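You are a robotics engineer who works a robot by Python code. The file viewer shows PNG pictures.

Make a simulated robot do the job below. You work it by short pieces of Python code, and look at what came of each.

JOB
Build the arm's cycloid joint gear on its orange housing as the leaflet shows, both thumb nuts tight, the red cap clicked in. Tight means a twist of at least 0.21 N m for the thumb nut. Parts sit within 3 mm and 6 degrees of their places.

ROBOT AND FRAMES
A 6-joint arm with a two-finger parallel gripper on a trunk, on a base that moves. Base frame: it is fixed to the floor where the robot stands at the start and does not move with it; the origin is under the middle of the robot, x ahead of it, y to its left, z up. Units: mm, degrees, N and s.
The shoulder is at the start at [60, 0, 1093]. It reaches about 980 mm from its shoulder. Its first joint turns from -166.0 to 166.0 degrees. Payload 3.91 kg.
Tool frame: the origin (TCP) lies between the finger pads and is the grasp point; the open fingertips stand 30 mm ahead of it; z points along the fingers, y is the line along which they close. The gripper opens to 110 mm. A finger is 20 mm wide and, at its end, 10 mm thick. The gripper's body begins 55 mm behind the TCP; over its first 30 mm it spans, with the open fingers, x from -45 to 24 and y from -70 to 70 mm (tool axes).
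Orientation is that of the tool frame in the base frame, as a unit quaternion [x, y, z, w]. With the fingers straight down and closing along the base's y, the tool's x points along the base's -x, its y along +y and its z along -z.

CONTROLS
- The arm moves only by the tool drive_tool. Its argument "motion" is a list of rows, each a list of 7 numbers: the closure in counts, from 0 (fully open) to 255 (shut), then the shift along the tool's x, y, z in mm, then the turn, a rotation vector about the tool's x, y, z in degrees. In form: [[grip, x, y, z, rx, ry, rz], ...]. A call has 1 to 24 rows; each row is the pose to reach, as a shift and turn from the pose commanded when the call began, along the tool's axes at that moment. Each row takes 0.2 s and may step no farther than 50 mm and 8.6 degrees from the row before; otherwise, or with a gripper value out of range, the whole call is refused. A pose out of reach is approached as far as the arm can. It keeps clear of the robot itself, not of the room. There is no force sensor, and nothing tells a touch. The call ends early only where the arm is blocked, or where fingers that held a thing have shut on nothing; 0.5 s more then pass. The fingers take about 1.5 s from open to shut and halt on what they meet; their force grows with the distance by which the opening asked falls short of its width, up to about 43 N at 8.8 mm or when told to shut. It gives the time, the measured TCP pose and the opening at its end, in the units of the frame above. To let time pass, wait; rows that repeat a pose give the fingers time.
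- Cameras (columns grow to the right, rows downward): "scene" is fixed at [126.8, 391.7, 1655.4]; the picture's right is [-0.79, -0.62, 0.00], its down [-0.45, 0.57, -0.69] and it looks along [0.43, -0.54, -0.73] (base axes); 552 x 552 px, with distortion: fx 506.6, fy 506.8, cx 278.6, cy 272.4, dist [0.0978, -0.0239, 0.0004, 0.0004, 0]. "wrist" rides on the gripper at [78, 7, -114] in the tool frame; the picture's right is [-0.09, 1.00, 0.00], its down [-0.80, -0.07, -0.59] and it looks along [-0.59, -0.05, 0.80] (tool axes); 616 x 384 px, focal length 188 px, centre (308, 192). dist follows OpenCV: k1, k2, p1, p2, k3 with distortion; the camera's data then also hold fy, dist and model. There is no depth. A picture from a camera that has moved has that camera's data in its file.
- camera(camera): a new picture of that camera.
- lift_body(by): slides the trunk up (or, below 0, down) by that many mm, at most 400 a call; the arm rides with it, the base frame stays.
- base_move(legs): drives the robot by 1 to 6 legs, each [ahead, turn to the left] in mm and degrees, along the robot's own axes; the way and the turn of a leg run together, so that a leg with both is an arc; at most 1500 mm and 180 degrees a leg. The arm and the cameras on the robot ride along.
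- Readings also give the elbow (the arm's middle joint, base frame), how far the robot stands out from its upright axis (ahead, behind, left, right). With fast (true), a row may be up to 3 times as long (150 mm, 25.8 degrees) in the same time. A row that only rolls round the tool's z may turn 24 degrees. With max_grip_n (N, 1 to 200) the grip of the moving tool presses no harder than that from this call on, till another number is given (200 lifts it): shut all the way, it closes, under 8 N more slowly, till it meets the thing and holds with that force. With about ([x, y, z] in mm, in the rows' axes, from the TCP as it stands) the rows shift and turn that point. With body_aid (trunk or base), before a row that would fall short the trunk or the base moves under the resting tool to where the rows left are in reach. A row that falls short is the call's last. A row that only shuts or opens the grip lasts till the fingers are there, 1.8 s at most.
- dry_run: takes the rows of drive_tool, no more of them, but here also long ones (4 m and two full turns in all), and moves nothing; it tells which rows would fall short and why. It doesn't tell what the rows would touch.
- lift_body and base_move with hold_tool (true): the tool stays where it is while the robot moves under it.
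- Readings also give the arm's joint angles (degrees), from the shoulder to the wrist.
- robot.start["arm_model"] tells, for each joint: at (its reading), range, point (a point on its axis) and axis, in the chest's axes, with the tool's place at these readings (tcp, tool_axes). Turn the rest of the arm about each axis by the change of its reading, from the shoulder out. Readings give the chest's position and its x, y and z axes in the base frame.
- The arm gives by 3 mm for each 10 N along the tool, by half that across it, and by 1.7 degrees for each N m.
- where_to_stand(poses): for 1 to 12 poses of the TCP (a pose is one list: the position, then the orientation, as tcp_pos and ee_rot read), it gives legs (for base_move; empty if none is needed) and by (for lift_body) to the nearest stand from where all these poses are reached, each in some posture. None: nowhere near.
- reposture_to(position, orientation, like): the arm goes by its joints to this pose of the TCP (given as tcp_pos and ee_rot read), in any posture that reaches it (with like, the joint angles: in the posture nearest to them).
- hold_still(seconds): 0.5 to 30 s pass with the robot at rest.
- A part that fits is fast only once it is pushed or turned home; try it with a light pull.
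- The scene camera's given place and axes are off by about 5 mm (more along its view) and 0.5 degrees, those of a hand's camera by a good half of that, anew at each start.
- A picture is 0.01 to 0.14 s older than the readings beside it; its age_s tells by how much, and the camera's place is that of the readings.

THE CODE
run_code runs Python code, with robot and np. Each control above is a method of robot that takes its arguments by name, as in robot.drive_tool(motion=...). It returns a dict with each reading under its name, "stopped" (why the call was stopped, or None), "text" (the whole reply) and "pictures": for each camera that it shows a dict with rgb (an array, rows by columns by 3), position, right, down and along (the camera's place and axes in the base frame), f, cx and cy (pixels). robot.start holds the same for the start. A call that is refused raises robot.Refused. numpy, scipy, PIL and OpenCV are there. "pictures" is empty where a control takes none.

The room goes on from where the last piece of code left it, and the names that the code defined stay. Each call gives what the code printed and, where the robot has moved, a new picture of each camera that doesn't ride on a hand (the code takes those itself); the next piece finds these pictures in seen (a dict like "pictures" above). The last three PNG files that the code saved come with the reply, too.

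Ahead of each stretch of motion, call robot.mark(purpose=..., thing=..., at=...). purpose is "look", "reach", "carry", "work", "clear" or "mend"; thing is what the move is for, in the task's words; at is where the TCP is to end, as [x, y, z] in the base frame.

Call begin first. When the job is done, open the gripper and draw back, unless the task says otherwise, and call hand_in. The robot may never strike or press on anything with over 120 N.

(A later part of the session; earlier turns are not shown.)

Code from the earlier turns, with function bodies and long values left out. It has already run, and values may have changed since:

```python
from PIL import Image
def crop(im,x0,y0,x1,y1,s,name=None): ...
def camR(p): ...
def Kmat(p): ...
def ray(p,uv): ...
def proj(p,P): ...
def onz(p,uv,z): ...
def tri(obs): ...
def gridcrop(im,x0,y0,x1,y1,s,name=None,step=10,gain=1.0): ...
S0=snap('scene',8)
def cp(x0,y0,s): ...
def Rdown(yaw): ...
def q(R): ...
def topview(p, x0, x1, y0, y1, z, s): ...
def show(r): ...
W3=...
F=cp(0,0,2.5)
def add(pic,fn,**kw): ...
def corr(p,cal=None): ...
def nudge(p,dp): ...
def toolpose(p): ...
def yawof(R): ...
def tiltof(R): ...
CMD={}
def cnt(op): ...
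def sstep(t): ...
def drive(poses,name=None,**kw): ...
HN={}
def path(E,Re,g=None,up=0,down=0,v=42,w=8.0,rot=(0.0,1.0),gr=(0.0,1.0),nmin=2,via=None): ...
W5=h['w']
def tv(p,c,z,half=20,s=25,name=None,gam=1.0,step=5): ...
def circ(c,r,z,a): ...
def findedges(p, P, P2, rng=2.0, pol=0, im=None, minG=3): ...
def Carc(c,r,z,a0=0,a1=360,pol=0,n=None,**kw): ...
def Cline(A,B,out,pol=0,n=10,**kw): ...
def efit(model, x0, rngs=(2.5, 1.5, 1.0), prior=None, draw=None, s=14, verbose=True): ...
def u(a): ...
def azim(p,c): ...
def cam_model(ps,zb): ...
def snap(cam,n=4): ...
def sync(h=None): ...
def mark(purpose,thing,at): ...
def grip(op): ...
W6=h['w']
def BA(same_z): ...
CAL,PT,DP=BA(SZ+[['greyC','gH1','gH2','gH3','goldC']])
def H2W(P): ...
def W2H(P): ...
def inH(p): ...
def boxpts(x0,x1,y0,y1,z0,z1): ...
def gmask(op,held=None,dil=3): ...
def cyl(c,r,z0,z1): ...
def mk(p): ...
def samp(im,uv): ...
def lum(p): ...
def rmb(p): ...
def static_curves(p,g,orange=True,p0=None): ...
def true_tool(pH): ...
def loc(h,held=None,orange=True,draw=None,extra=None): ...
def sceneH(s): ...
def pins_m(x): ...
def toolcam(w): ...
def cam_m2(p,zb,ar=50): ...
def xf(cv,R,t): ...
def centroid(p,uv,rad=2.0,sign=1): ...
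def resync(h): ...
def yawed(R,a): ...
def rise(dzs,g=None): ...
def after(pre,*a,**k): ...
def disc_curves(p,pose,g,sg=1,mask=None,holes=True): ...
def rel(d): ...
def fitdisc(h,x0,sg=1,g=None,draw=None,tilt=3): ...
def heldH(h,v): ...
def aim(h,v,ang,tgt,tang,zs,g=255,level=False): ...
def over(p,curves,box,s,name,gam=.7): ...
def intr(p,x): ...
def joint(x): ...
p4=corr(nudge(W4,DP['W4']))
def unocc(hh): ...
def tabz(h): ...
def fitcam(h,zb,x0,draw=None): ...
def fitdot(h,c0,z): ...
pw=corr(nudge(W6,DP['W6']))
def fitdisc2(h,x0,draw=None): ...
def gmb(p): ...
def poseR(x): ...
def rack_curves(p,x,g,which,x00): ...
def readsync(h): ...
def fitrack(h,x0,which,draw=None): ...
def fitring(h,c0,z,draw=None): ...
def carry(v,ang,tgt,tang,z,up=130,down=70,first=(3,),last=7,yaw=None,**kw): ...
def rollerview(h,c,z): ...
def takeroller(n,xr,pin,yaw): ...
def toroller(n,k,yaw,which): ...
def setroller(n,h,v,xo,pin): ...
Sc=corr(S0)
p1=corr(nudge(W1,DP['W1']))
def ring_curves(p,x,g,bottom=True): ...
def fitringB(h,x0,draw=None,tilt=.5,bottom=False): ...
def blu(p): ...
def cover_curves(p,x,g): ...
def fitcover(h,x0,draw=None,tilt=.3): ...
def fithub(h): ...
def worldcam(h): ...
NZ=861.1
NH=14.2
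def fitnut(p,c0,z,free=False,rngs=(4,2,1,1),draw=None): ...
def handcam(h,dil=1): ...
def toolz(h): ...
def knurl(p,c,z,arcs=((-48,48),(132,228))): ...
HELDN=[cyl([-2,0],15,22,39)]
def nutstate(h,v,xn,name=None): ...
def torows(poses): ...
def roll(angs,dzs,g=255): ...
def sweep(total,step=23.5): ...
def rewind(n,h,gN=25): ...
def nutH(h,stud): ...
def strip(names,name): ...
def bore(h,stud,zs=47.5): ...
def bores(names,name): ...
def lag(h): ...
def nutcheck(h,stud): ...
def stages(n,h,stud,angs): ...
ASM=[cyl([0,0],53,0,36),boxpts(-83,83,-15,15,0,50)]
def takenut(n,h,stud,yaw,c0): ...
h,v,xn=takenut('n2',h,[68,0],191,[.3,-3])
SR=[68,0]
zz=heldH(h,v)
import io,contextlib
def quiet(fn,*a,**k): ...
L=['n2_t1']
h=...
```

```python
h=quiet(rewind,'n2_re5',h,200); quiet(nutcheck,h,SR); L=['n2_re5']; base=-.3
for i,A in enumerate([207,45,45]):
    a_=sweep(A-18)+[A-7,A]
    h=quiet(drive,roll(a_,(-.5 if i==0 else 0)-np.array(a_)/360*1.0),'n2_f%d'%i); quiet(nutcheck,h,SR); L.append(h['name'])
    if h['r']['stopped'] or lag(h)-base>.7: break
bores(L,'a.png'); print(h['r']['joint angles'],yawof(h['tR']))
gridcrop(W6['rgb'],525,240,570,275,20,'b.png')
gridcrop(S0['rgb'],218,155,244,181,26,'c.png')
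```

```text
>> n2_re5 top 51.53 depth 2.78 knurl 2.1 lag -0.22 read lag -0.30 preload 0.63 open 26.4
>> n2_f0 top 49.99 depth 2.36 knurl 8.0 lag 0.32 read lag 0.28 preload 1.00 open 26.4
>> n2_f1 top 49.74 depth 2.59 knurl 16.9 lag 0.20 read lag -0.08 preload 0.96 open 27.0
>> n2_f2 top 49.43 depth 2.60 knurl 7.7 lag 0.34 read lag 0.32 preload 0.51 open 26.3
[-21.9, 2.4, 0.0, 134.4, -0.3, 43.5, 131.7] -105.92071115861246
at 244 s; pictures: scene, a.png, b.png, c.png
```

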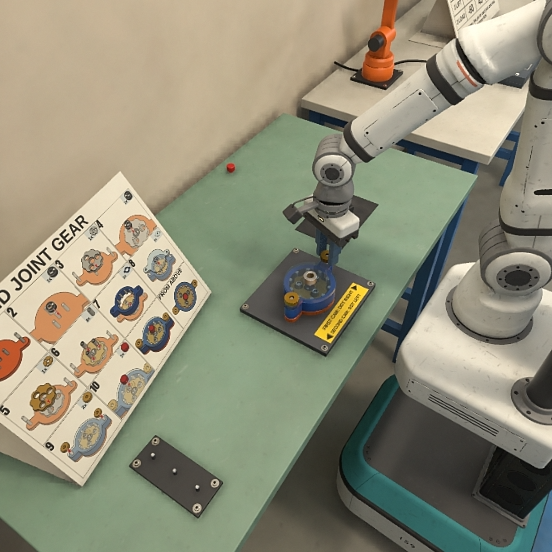

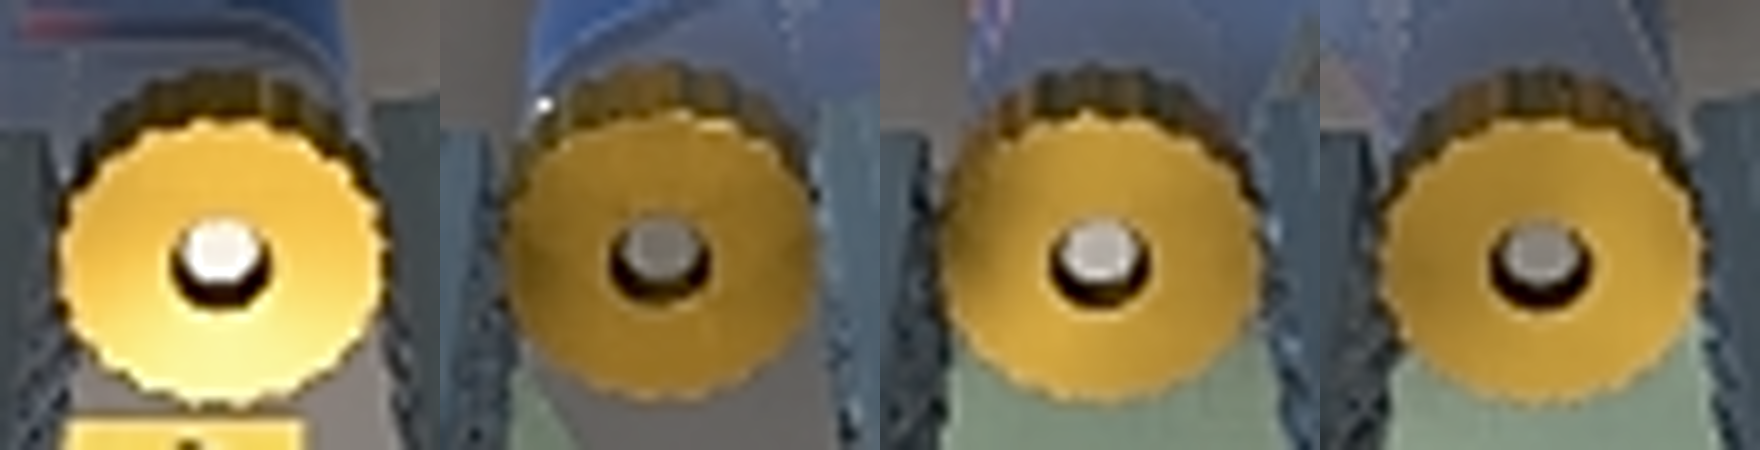

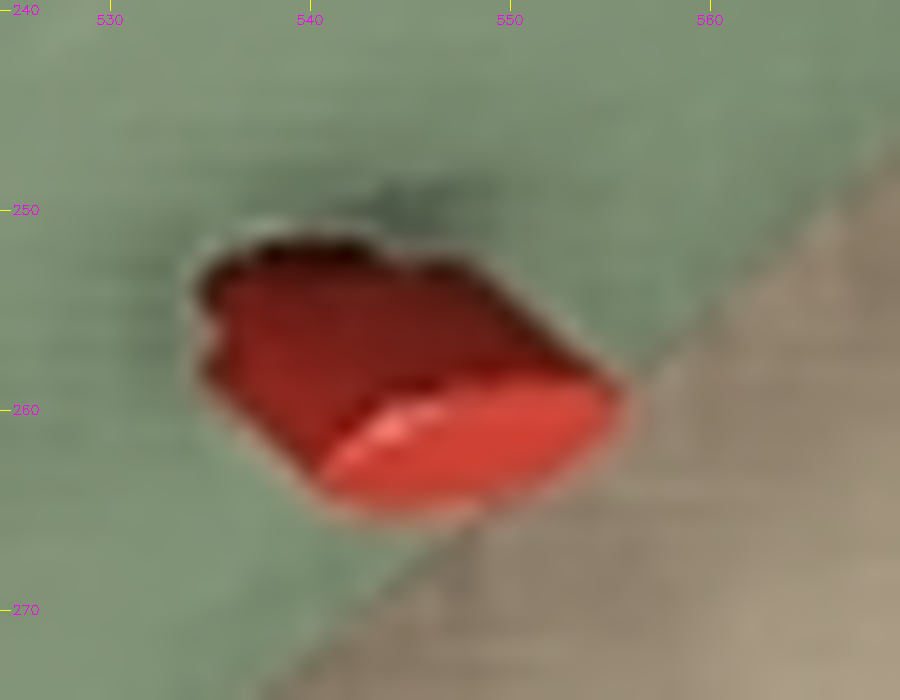

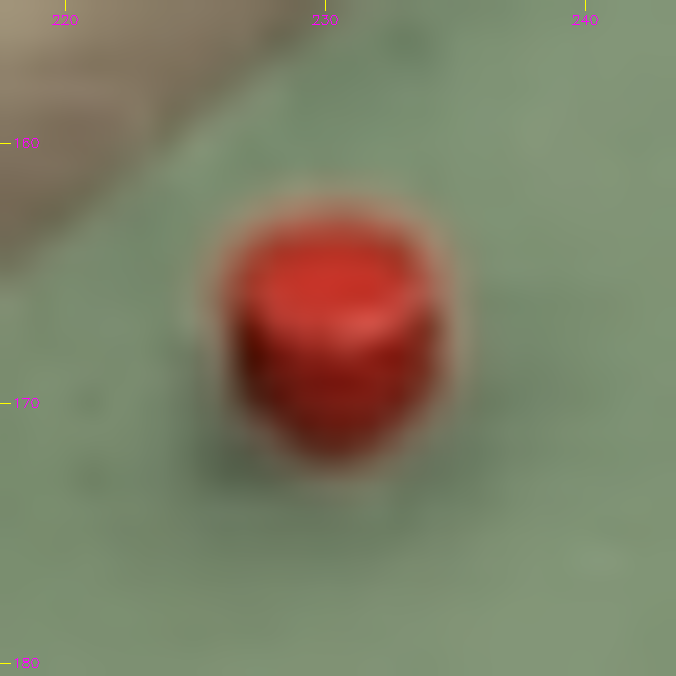

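```python
CP,er_=tri([(Sc,(230.2,165.3)),(pw,(548.1,261.9))]); print(CP,er_)
nrm=np.r_[u(5),0]
for p_,uvs,z in [(p1,[F(1040,420),F(1410,55)],-3),(corr(nudge(W3,DP['W3'])),[F(650,412),F(700,410)],-3),(corr(nudge(W5,DP['W5'])),[F(280,456),F(325,452)],-3),(Sc,[(850/3,340/3),(470/3,640/3)],846.7),(pw,[F(1540,545),F(1280,742)],846.7),(p4,[F(1250,688),F(1530,672)],846.7)]:
    X=onz(p_,uvs,z); print(X.round(0).tolist(),(X-CP)@nrm)
E=np.r_[CP[:2]-1.6*u(5),CP[2]+33.3+14]
ps=after(rise([7,20]),E,Rdown(5),cnt(42),up=30,down=35); print([tuple(np.round(p[0]).astype(int).tolist()) for p in ps])
print(robot.dry_run(motion=torows(ps))['text'])
for k in ['b_hover','n2_hover']:
    hh=HN[k]; sc_=corr(hh['s']); tp=hh['p']
    over(sc_,[circ(tp,r_,tp[2]+dz,np.arange(0,360,10)) for dz,r_ in [(205,50),(130,50),(85,50)]],(225,30,345,190),6,k+'.png')
Image.fromarray(np.hstack([np.array(Image.open(k+'.png')) for k in ['b_hover','n2_hover']])).save('a.png')
```

```text
[ 925.35 -414.67  865.96] [array([ 0.2 , -0.14]), array([ 0.22, -0.31])]
[[994.0, -540.0, -3.0], [925.0, 419.0, -3.0]] [57.49 71.89]
[[1053.0, -1111.0, -3.0], [1046.0, -955.0, -3.0]] [66.92 73.43]
[[1120.0, -1879.0, -3.0], [1107.0, -1753.0, -3.0]] [66.28 64.64]
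[[997.0, -733.0, 847.0], [951.0, -176.0, 847.0]] [43.59 46.26]
[[982.0, -326.0, 847.0], [987.0, -591.0, 847.0]] [64.35 45.85]
[[945.0, -99.0, 847.0], [904.0, 223.0, 847.0]] [46.94 34.08]
[(512, -250, 948), (512, -250, 961), (512, -251, 964), (517, -252, 970), (531, -258, 973), (557, -268, 974), (593, -283, 974), (632, -298, 971), (671, -314, 968), (710, -329, 964), (748, -345, 960), (787, -360, 955), (825, -376, 949), (864, -391, 942), (895, -403, 935), (914, -411, 928), (922, -414, 921), (924, -415, 915), (924, -415, 913)]
every row is in reach
at 244 s; pictures: scene, b_hover.png, n2_hover.png, a.png
```

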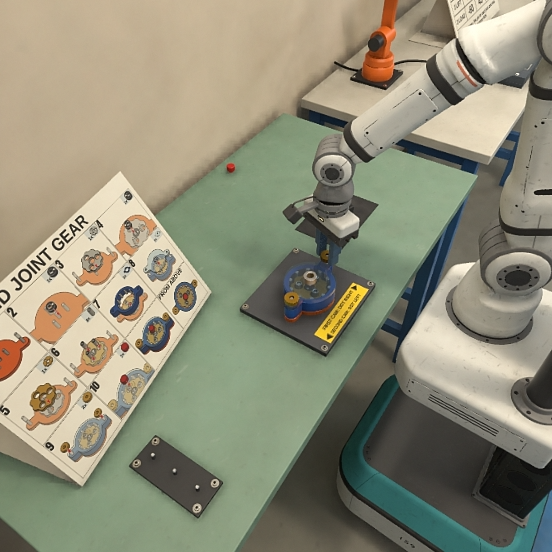

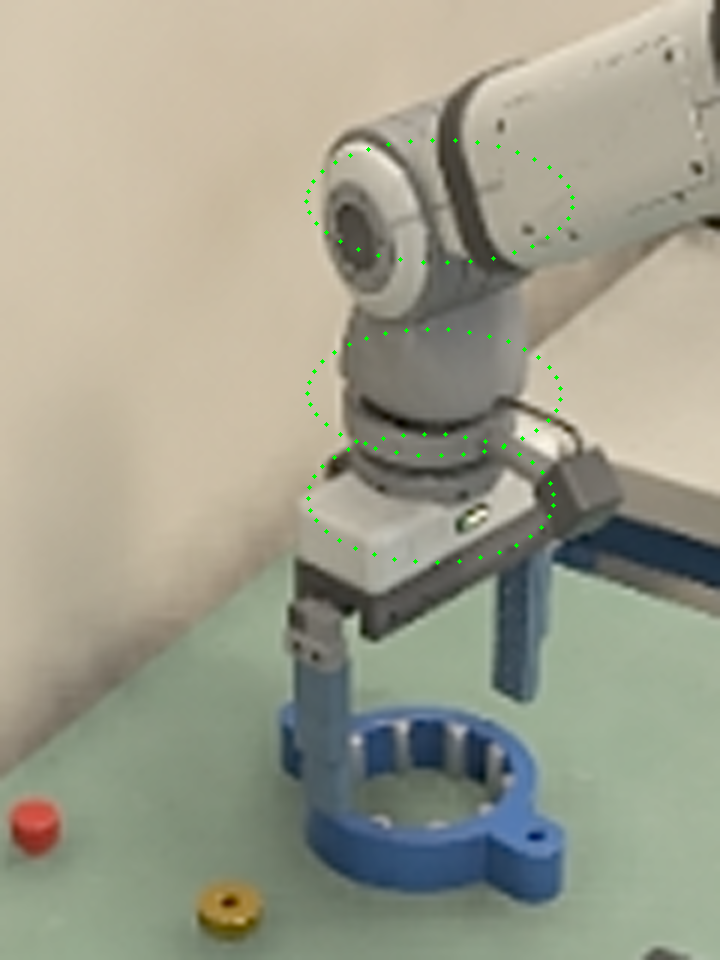

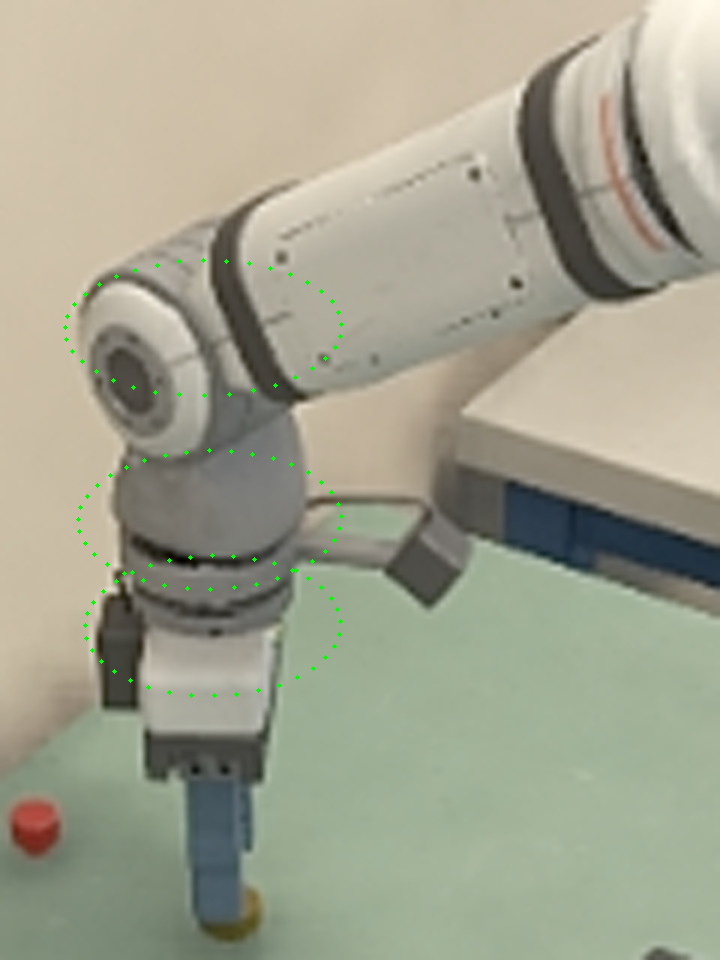

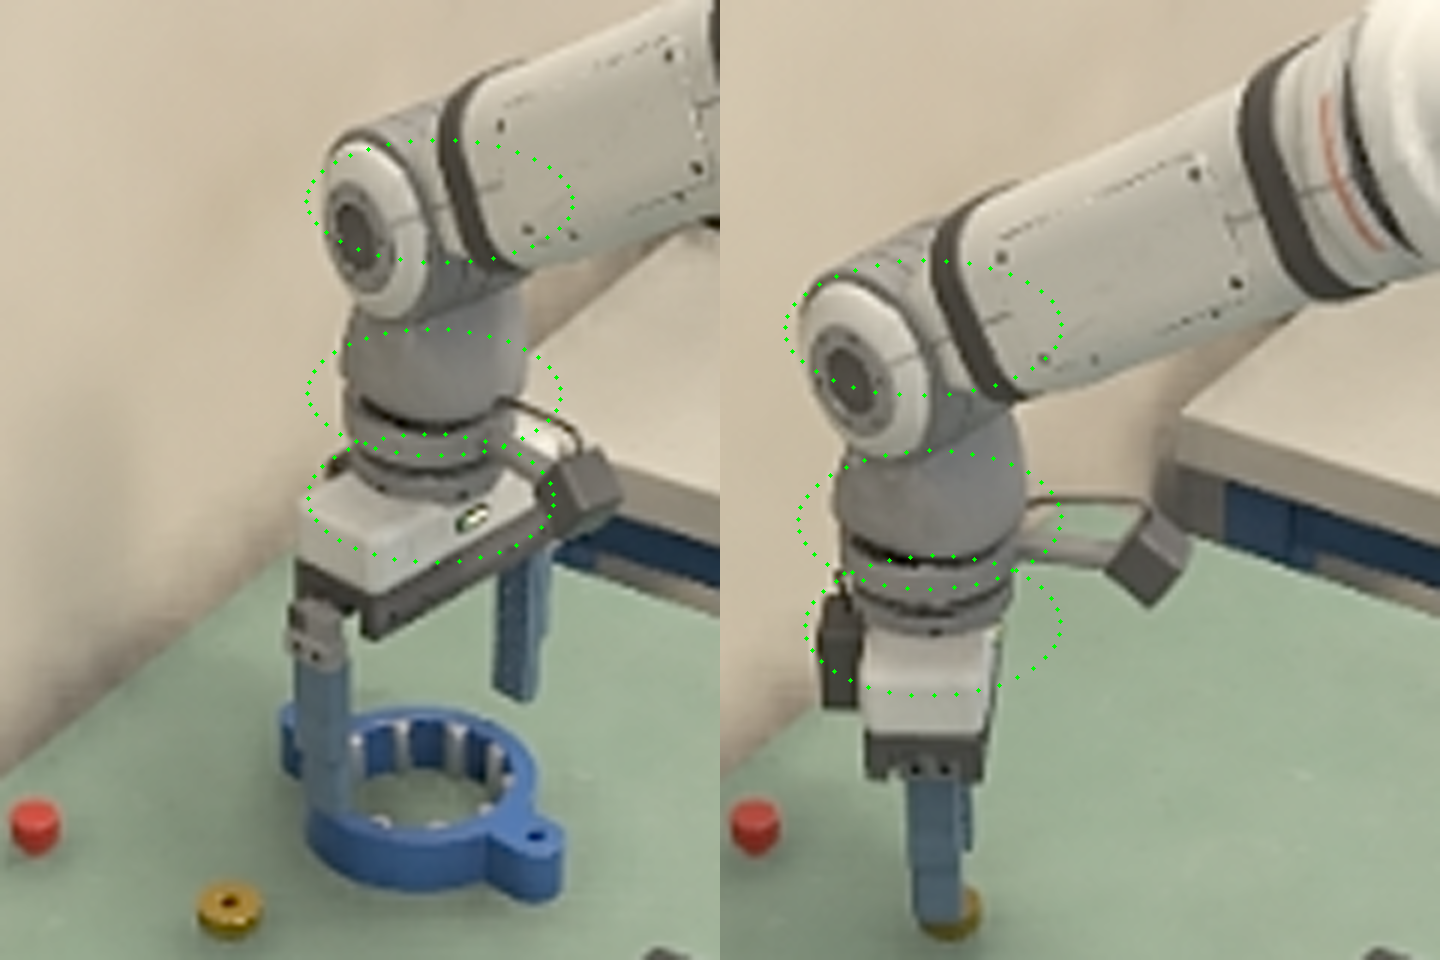

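```python
mark('clear','second thumb nut',CMD['p']+[0,0,20]); h=drive(grip(38),'n2_rel'); quiet(nutcheck,h,SR)
CMD['R']=yawed(CMD['R'],-.3)
mark('reach','red cap',np.r_[CP[:2],890])
h=drive(after(rise([7,20]),E,Rdown(5),cnt(42),up=30,down=35),'k_hover')
gridcrop(255*(h['w']['rgb']/255)**.8,265,120,355,200,14,'a.png')
```

```text
n2_rel t 244.7 tool [ 511.29 -250.39  942.24] yaw -106.44 tilt [-0.13 -0.29] | minus cmd [-0.82  0.05  1.42] [-0.15 -0.06 -0.18] | read [-1.59 -0.81  0.46] open 38.1 J [-21.9, 2.4, 0.0, 134.4, -0.3, 43.5, 132.2] chest z 992.7
>> n2_rel top 49.35 depth 2.40 knurl 8.1 lag -0.28 read lag -0.25 preload 0.35 open 38.1
k_hover t 249.1 tool [ 924.45 -413.65  915.07] yaw 4.92 tilt [-0.02 -0.16] | minus cmd [0.7  1.16 1.81] [-0.16  0.02 -0.08] | read [-1.15  0.15  0.93] open 41.5 J [5.1, 55.4, 0.0, 51.1, -0.1, 73.4, -6.4] chest z 992.7
at 249 s; pictures: scene, a.png
```

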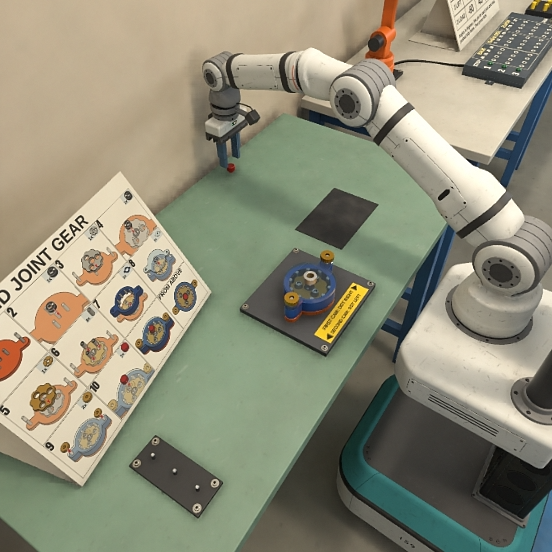

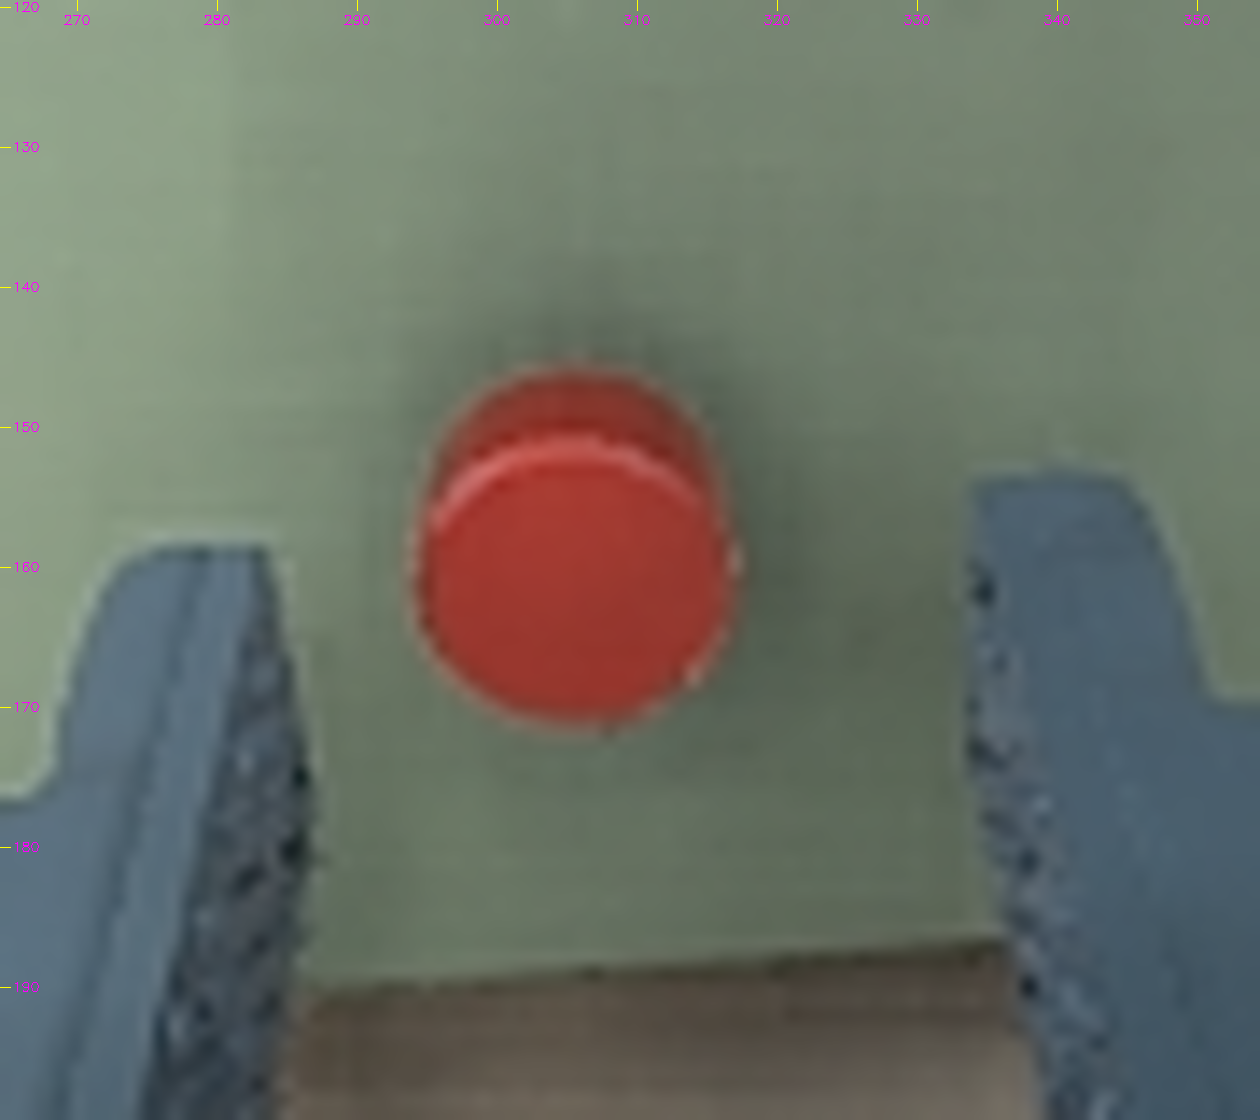

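```python
import inspect
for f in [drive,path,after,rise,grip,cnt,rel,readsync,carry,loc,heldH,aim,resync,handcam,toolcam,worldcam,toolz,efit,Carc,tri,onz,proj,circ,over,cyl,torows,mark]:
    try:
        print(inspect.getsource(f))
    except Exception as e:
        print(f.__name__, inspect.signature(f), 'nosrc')
print(CMD)
print(h['p'],h['cp'])
```

```text
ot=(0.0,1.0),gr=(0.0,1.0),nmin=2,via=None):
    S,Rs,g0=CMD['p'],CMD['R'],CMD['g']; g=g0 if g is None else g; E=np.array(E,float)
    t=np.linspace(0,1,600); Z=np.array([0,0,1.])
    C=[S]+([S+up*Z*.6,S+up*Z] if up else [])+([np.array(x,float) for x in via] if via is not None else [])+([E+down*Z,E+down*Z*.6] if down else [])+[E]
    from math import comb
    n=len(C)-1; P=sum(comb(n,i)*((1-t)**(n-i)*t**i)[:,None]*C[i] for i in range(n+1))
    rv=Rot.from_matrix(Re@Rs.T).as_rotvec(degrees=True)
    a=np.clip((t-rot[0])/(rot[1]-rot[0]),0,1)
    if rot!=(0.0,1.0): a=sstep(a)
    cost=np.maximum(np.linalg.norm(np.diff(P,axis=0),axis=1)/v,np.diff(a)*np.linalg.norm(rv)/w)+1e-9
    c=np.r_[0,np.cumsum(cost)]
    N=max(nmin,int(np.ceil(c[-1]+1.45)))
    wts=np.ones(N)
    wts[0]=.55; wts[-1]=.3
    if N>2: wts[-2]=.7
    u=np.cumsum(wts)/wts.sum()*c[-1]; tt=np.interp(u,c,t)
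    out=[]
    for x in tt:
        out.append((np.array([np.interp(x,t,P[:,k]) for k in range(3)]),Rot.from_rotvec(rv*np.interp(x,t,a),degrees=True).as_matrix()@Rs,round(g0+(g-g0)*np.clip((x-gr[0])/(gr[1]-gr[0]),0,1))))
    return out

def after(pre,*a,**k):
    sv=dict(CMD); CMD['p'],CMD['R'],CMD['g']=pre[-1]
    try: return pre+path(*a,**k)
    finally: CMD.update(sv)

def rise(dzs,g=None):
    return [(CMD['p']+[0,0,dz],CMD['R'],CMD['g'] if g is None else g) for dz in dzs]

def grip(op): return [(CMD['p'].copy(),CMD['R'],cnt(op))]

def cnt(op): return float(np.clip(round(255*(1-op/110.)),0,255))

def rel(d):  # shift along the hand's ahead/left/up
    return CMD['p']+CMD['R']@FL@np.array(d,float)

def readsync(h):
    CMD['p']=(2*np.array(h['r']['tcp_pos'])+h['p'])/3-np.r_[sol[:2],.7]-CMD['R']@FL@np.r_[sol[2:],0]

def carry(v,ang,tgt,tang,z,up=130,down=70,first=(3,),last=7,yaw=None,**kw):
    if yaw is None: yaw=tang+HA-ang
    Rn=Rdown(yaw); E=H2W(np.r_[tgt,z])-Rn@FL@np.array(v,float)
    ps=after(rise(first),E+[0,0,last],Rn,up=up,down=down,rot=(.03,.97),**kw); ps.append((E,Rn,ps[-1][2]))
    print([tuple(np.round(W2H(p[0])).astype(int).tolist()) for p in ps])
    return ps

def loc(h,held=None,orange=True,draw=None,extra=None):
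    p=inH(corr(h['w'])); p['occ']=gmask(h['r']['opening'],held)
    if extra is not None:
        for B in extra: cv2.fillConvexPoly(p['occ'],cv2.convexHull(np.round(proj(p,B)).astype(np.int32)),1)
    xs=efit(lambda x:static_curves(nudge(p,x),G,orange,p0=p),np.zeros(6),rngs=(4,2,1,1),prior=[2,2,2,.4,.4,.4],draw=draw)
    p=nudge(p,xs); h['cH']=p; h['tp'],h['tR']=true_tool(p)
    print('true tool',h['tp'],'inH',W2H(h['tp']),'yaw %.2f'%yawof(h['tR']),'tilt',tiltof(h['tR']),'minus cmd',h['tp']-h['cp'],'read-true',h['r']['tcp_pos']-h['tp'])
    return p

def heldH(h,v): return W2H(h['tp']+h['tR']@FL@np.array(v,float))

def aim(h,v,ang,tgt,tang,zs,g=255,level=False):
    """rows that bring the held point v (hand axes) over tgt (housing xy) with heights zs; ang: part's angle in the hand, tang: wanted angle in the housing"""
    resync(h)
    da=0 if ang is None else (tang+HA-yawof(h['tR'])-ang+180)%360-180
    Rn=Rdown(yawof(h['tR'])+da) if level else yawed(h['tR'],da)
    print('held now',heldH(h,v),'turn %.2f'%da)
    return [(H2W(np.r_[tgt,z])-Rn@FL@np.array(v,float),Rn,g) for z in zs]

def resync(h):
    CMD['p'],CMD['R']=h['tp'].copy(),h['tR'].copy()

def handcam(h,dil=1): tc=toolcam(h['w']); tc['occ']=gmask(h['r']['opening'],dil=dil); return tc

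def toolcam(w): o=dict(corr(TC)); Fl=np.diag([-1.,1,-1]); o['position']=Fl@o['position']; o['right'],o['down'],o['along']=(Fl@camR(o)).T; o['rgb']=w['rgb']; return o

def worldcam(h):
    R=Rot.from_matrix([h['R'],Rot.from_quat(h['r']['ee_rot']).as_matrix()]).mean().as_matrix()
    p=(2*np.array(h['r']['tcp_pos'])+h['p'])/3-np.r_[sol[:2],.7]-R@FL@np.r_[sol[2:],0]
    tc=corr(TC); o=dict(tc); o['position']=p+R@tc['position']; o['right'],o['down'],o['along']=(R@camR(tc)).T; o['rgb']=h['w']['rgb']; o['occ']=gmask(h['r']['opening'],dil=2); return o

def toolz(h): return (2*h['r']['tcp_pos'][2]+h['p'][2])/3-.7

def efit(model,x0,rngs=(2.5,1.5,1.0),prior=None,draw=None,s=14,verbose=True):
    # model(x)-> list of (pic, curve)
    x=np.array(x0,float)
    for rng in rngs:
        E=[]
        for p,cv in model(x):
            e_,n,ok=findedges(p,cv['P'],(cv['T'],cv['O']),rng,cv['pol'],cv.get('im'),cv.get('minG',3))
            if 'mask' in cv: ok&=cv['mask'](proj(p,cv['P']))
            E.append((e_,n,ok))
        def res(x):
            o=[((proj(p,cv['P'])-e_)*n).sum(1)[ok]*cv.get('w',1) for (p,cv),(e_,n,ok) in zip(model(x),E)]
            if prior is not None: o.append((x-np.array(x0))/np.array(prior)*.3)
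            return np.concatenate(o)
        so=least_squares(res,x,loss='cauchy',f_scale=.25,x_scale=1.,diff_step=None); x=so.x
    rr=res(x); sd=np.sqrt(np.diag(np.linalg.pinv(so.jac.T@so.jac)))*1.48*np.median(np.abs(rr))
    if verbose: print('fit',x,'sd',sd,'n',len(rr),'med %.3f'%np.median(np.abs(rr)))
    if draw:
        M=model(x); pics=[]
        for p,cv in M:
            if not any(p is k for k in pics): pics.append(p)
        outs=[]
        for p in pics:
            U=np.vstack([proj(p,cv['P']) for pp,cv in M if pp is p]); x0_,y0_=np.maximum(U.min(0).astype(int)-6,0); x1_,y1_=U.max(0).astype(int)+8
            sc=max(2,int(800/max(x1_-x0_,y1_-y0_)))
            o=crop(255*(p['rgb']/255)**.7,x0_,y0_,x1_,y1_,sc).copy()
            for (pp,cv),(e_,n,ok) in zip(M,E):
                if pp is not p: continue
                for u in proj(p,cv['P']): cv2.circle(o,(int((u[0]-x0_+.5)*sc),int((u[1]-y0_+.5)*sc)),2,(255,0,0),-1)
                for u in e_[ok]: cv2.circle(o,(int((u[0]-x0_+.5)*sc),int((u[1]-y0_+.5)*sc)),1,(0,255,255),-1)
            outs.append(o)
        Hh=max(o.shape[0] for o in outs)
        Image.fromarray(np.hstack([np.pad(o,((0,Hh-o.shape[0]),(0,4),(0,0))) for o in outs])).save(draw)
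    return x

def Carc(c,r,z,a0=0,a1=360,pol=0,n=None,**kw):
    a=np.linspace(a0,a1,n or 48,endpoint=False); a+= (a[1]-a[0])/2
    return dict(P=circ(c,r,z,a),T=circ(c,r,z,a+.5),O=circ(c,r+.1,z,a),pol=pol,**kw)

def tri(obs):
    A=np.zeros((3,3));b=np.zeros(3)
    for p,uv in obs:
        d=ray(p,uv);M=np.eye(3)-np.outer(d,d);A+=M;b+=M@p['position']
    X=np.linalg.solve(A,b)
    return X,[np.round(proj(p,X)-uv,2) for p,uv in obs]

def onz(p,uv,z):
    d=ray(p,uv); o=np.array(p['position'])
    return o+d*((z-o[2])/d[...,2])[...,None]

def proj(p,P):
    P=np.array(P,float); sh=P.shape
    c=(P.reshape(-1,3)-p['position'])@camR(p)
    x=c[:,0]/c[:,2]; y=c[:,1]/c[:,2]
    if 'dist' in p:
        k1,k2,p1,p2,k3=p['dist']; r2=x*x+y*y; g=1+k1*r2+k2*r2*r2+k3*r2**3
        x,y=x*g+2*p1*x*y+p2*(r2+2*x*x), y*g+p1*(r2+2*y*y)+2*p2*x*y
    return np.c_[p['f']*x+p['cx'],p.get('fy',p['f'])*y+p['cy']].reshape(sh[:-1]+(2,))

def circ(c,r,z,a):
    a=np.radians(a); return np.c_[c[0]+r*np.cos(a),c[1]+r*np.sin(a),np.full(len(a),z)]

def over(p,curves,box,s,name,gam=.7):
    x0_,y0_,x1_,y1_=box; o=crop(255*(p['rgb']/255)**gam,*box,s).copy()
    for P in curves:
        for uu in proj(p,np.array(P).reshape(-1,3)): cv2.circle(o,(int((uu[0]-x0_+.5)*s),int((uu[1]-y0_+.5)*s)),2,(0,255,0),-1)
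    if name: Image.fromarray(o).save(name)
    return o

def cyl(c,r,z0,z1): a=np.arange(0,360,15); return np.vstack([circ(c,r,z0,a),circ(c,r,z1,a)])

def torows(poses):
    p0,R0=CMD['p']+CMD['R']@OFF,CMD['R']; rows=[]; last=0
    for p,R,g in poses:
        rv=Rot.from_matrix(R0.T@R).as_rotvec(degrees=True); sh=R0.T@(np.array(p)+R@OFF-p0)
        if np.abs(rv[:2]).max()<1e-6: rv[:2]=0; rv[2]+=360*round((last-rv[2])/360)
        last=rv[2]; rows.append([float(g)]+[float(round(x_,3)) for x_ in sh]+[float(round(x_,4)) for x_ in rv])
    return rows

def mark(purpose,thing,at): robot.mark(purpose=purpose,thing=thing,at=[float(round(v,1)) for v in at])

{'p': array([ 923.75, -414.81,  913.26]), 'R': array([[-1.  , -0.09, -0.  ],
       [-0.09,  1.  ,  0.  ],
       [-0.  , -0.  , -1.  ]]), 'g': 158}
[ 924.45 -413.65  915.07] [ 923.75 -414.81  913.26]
at 249 s; pictures: none, as the robot has not moved
```

```python
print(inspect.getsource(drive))
Image.fromarray(h['w']['rgb']).resize((1232,768),Image.LANCZOS).save('w.png')
gridcrop(h['w']['rgb'],280,130,335,185,14,'c.png')
print(toolz(h), h['r']['tcp_pos'], h['r']['ee_rot'])
wc=worldcam(h)
print(tri([(wc,(305.5,161)),(Sc,(230.2,165.3))]))
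print(tri([(wc,(305.5,161)),(Sc,(230.2,165.3)),(pw,(548.1,261.9))]))
```

```text
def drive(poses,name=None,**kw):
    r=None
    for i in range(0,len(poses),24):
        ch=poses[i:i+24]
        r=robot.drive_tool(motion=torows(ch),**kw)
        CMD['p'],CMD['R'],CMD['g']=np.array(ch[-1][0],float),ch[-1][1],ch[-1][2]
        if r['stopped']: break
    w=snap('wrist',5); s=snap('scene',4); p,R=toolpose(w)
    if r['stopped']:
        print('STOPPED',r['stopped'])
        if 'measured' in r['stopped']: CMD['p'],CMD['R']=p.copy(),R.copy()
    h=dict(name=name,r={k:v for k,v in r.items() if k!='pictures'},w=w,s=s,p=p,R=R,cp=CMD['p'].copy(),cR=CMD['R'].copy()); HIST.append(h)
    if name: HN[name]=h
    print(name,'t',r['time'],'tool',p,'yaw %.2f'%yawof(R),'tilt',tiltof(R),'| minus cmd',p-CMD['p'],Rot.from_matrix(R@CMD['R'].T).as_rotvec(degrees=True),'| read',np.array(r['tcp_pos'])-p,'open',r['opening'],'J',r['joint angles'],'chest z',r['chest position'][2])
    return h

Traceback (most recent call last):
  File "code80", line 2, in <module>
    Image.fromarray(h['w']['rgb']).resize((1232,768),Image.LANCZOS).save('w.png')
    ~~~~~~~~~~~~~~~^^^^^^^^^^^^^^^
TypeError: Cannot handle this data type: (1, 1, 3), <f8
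at 249 s; pictures: none, as the robot has not moved
```

```python
Image.fromarray(np.clip(h['w']['rgb'],0,255).astype(np.uint8)).resize((1232,768),Image.LANCZOS).save('w.png')
gridcrop(h['w']['rgb'],280,130,335,185,14,'c.png')
print(toolz(h), h['r']['tcp_pos'], h['r']['ee_rot'])
wc=worldcam(h)
print(tri([(wc,(305.5,161)),(Sc,(230.2,165.3))]))
print(tri([(wc,(305.5,161)),(Sc,(230.2,165.3)),(pw,(548.1,261.9))]))
hc=handcam(h); print(hc['position'],hc['along'],hc['down'])
```

```text
914.9897508752223 [923.3, -413.5, 916.0] [-0.045, 0.999, -0.001, 0.0]
(array([ 930.1 , -417.97,  861.98]), [array([-0.24, -0.55]), array([-0.2, -0.1])])
(array([ 929.18, -417.72,  863.65]), [array([-0.02, -0.61]), array([-0.05, -0.47]), array([-0.19, -0.52])])
[-79.29   5.51 112.87] [ 0.6  -0.05 -0.8 ] [ 0.8  -0.07  0.6 ]
at 249 s; pictures: w.png, c.png
```

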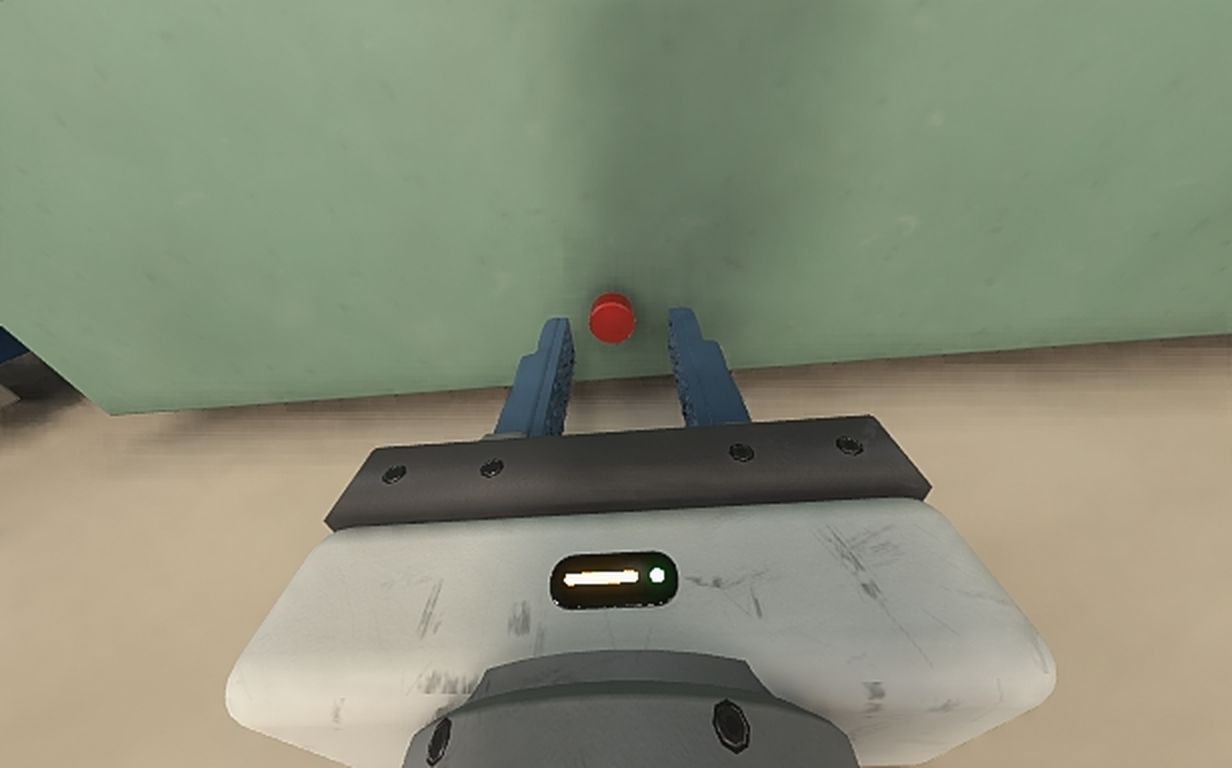

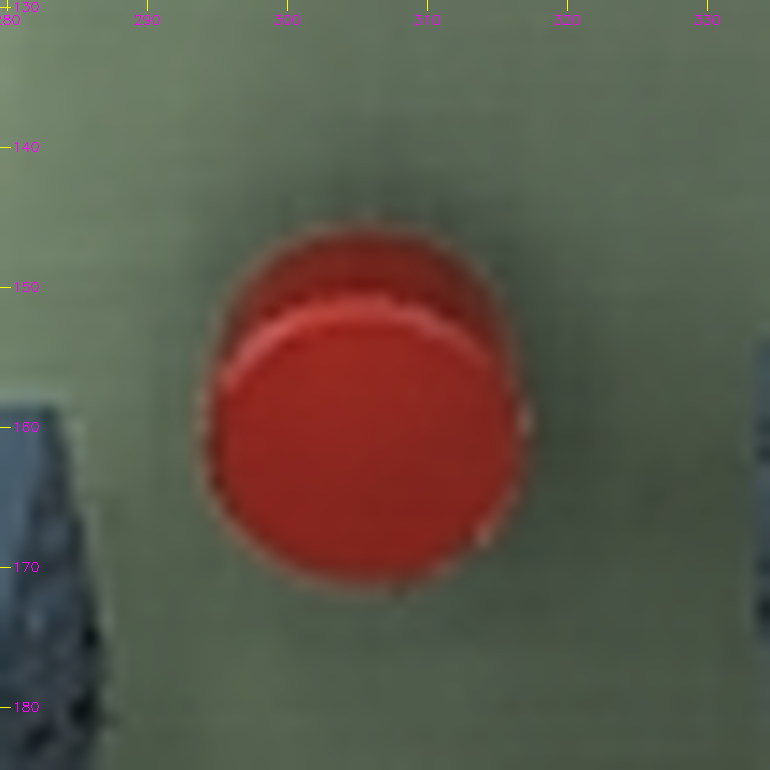

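```python
def rmg(p): return p['rgb'][...,0]-p['rgb'][...,1]
hc=handcam(h); img=hc['rgb'][...,1]; imr=rmg(hc)
for zt in (866,864,862):
    z=zt-toolz(h)
    mod=lambda x:[(hc,Carc(x[:2],x[2],z,-85,85,n=30,im=imr,pol=0,minG=6)),(hc,Carc(x[:2],x[2],z-x[3],100,260,n=30,im=imr,pol=0,minG=6))]
    c0=onz(hc,np.array([305.5,161]),z)
    xk=efit(mod,[c0[0],c0[1],11,12],draw='f.png')
s=h['s']
print(type(s), s.keys())
gridcrop(pw['rgb'],530,240,570,280,18,'pw.png')
gridcrop(s['rgb'],205,135,255,185,14,'s.png')
```

```text
fit [ 5.28 -4.11 10.67 11.95] sd [0.08 0.03 0.06 0.36] n 60 med 0.077
fit [ 6.33 -4.23 10.81 12.1 ] sd [0.08 0.03 0.06 0.36] n 60 med 0.077
fit [ 7.37 -4.35 10.94 12.25] sd [0.08 0.03 0.06 0.36] n 60 med 0.077
<class 'dict'> dict_keys(['position', 'right', 'down', 'along', 'f', 'cx', 'cy', 'fy', 'dist', 'model', 'age_s', 'rgb', 'k'])
at 249 s; pictures: f.png, pw.png, s.png
```

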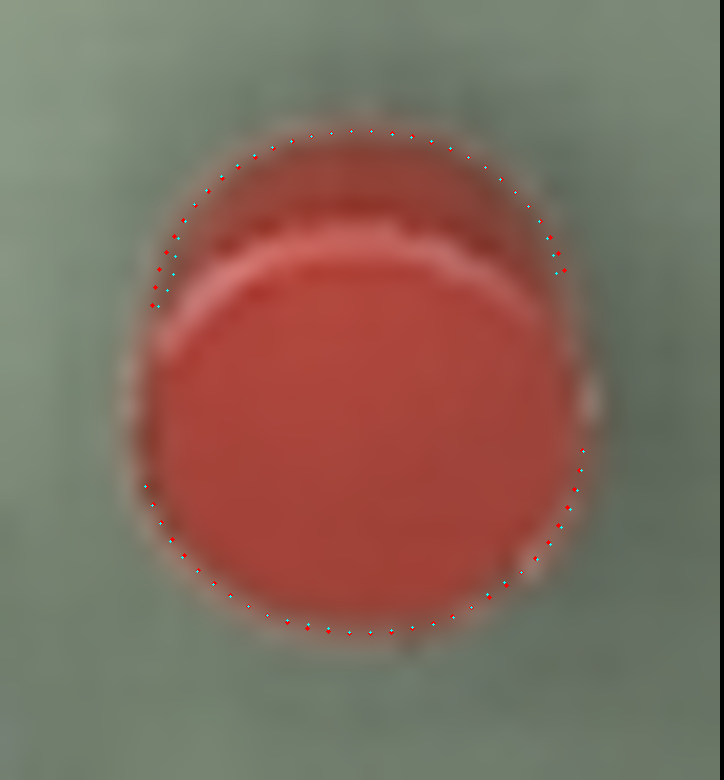

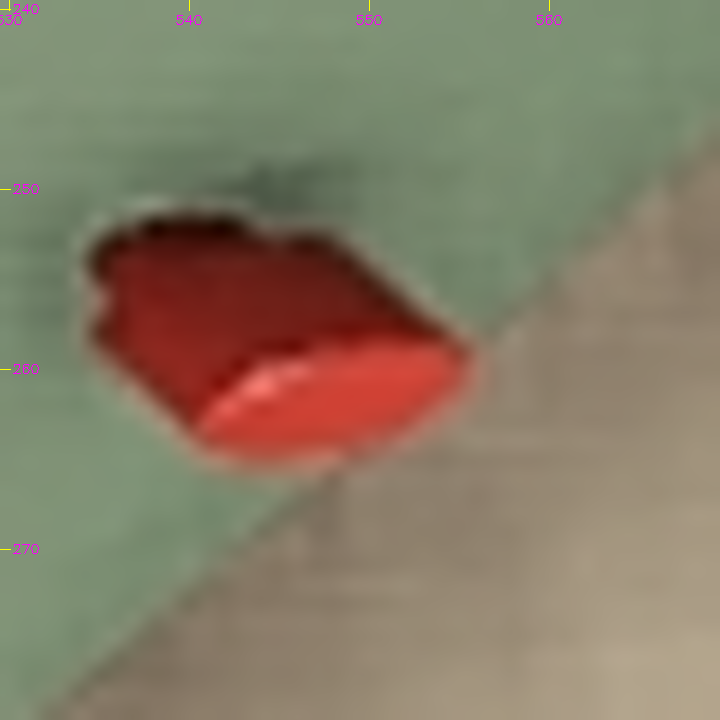

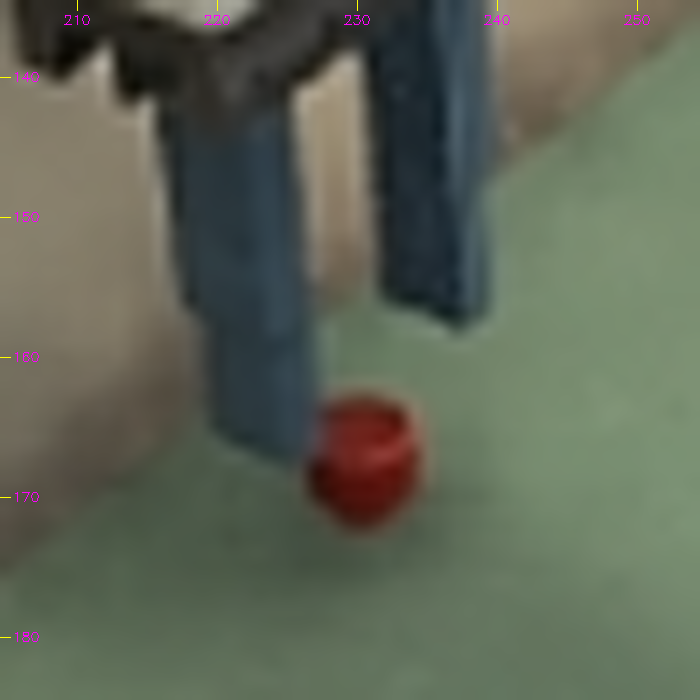

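```python
hk0=h
E=rel([4.7,-4.1,-26.0])
ps=path(E,CMD['R'],cnt(36),down=8,v=14)
print(robot.dry_run(motion=torows(ps))['text'])
mark('reach','red cap',E)
h=drive(ps,'k_at')
gridcrop(h['w']['rgb'],265,135,355,205,10,'c.png')
gridcrop(h['s']['rgb'],205,140,255,190,14,'s.png')
```

```text
every row is in reach
k_at t 250.5 tool [ 930.29 -417.21  889.12] yaw 4.90 tilt [-0.06  0.02] | minus cmd [1.49 1.27 1.86] [ 0.02  0.06 -0.1 ] | read [-1.19 -1.59 -0.52] open 35.2 J [5.4, 57.7, 0.0, 50.7, -0.1, 71.6, -6.7] chest z 992.7
at 251 s; pictures: scene, c.png, s.png
```

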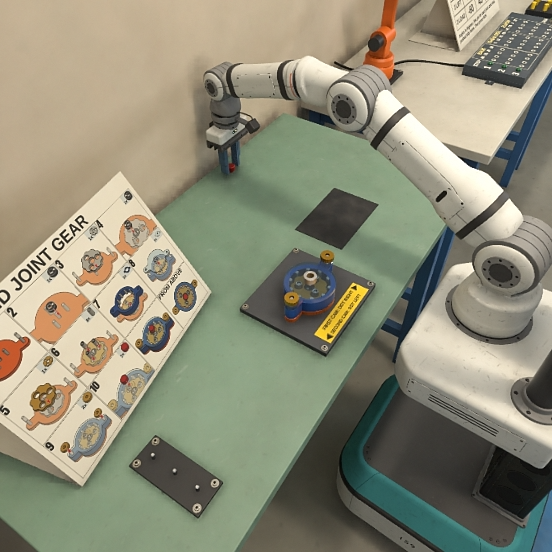

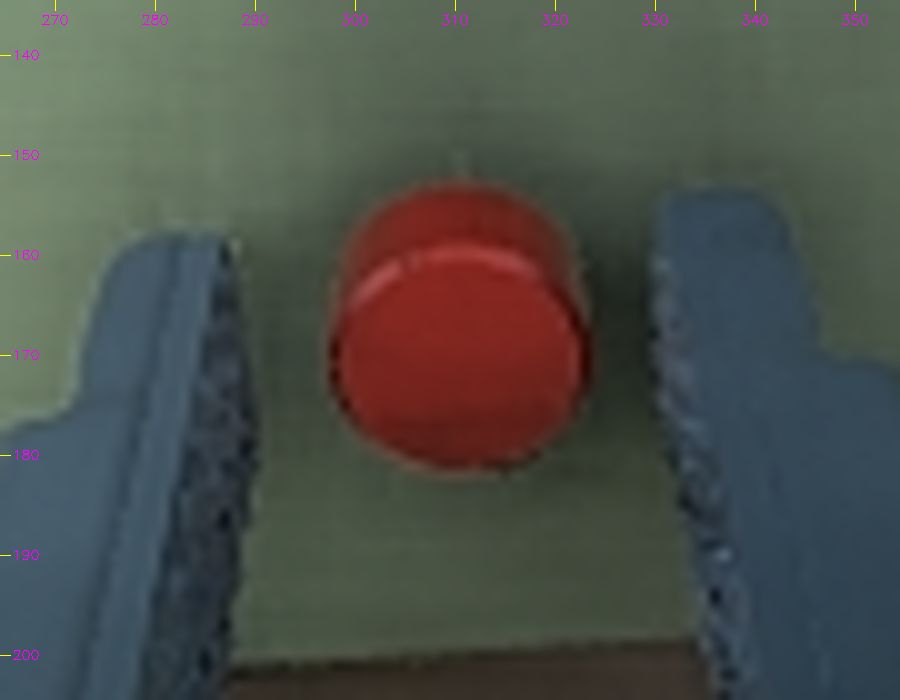

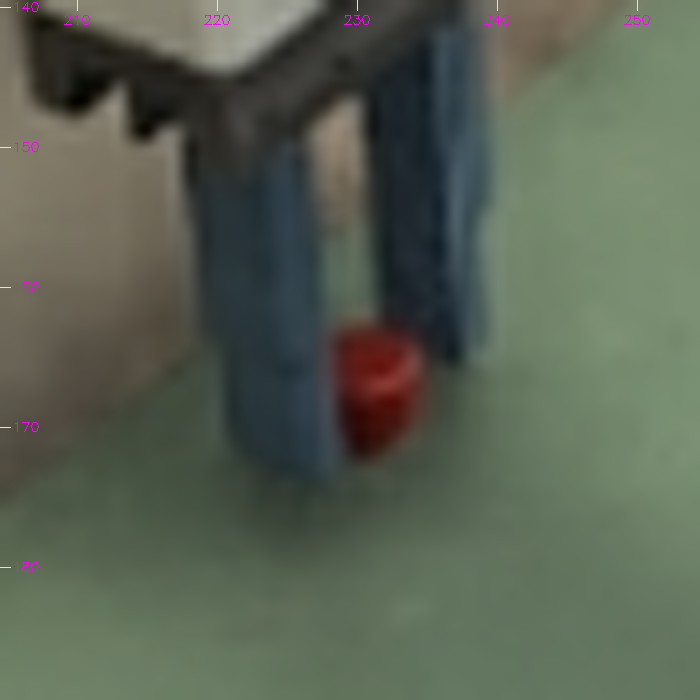

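```python
hc=handcam(h); imr=rmg(hc)
print(toolz(h))
for zt in (867,865,863,861):
    z=zt-toolz(h)
    mod=lambda x:[(hc,Carc(x[:2],x[2],z,-85,85,n=30,im=imr,pol=0,minG=6)),(hc,Carc(x[:2],x[2],z-x[3],100,260,n=30,im=imr,pol=0,minG=6))]
    c0=onz(hc,np.array([310.5,170]),z)
    print(zt,z,end=' ')
    xk=efit(mod,[c0[0],c0[1],11,12],draw='f.png')
# scene overlay: cap model + finger tips
Ss=dict(Sc); Ss['rgb']=h['s']['rgb']
wc=worldcam(h)
print(tri([(wc,(310.6,170.3)),(Sc,(230.2,165.3))]))
print(tri([(wc,(310.6,170.3)),(pw,(548.1,261.9))]))
```

```text
888.0744796782835
867 -21.074479678283524 fit [-0.3   0.76 10.38 12.08] sd [0.03 0.01 0.02 0.14] n 60 med 0.045
865 -23.074479678283524 fit [ 0.88  0.69 10.54 12.27] sd [0.04 0.01 0.02 0.14] n 60 med 0.045
863 -25.074479678283524 fit [ 2.05  0.62 10.69 12.45] sd [0.04 0.01 0.03 0.14] n 60 med 0.045
861 -27.074479678283524 fit [ 3.23  0.55 10.85 12.63] sd [0.04 0.01 0.03 0.14] n 60 med 0.045
(array([ 930.37, -418.01,  862.05]), [array([-0.32, -0.91]), array([-0.27, -0.17])])
(array([ 929.5 , -418.02,  864.47]), [array([-0.3 , -0.36]), array([ 0.34, -0.  ])])
at 251 s; pictures: f.png
```

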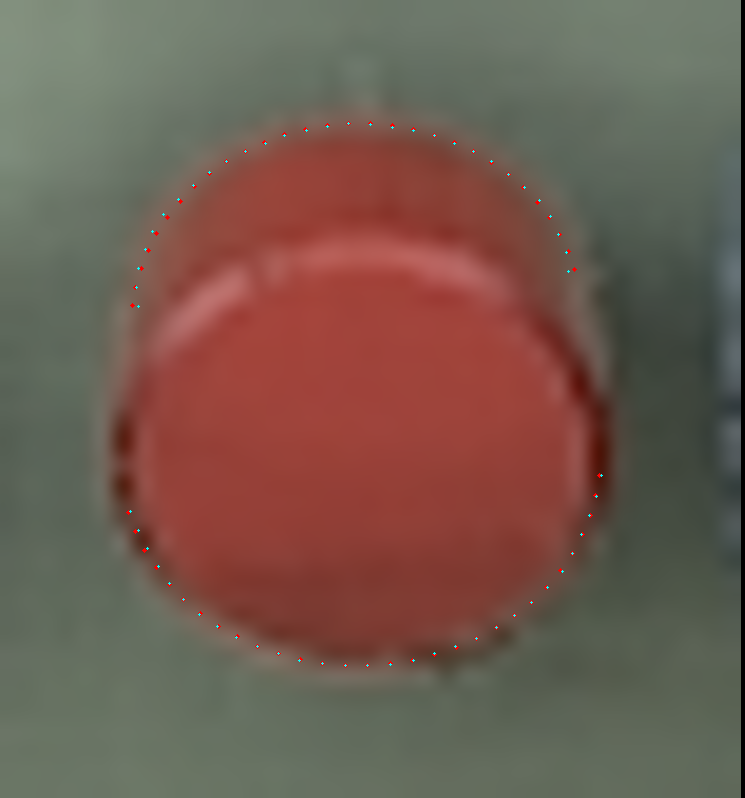

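```python
E=rel([0,.7,0])
mark('reach','red cap',E)
h=drive([(E,CMD['R'],cnt(29)),(E,CMD['R'],255.)],'k_grip')
gridcrop(h['w']['rgb'],265,135,355,205,10,'c.png')
gridcrop(h['s']['rgb'],205,140,255,190,14,'s.png')
```

```text
k_grip t 251.5 tool [ 929.02 -416.61  888.11] yaw 4.90 tilt [-0.14 -0.08] | minus cmd [0.29 1.18 0.85] [-0.08  0.14 -0.1 ] | read [-0.32 -0.39  0.69] open 20.4 J [5.3, 57.7, 0.0, 50.7, -0.1, 71.6, -6.6] chest z 992.7
at 252 s; pictures: scene, c.png, s.png
```

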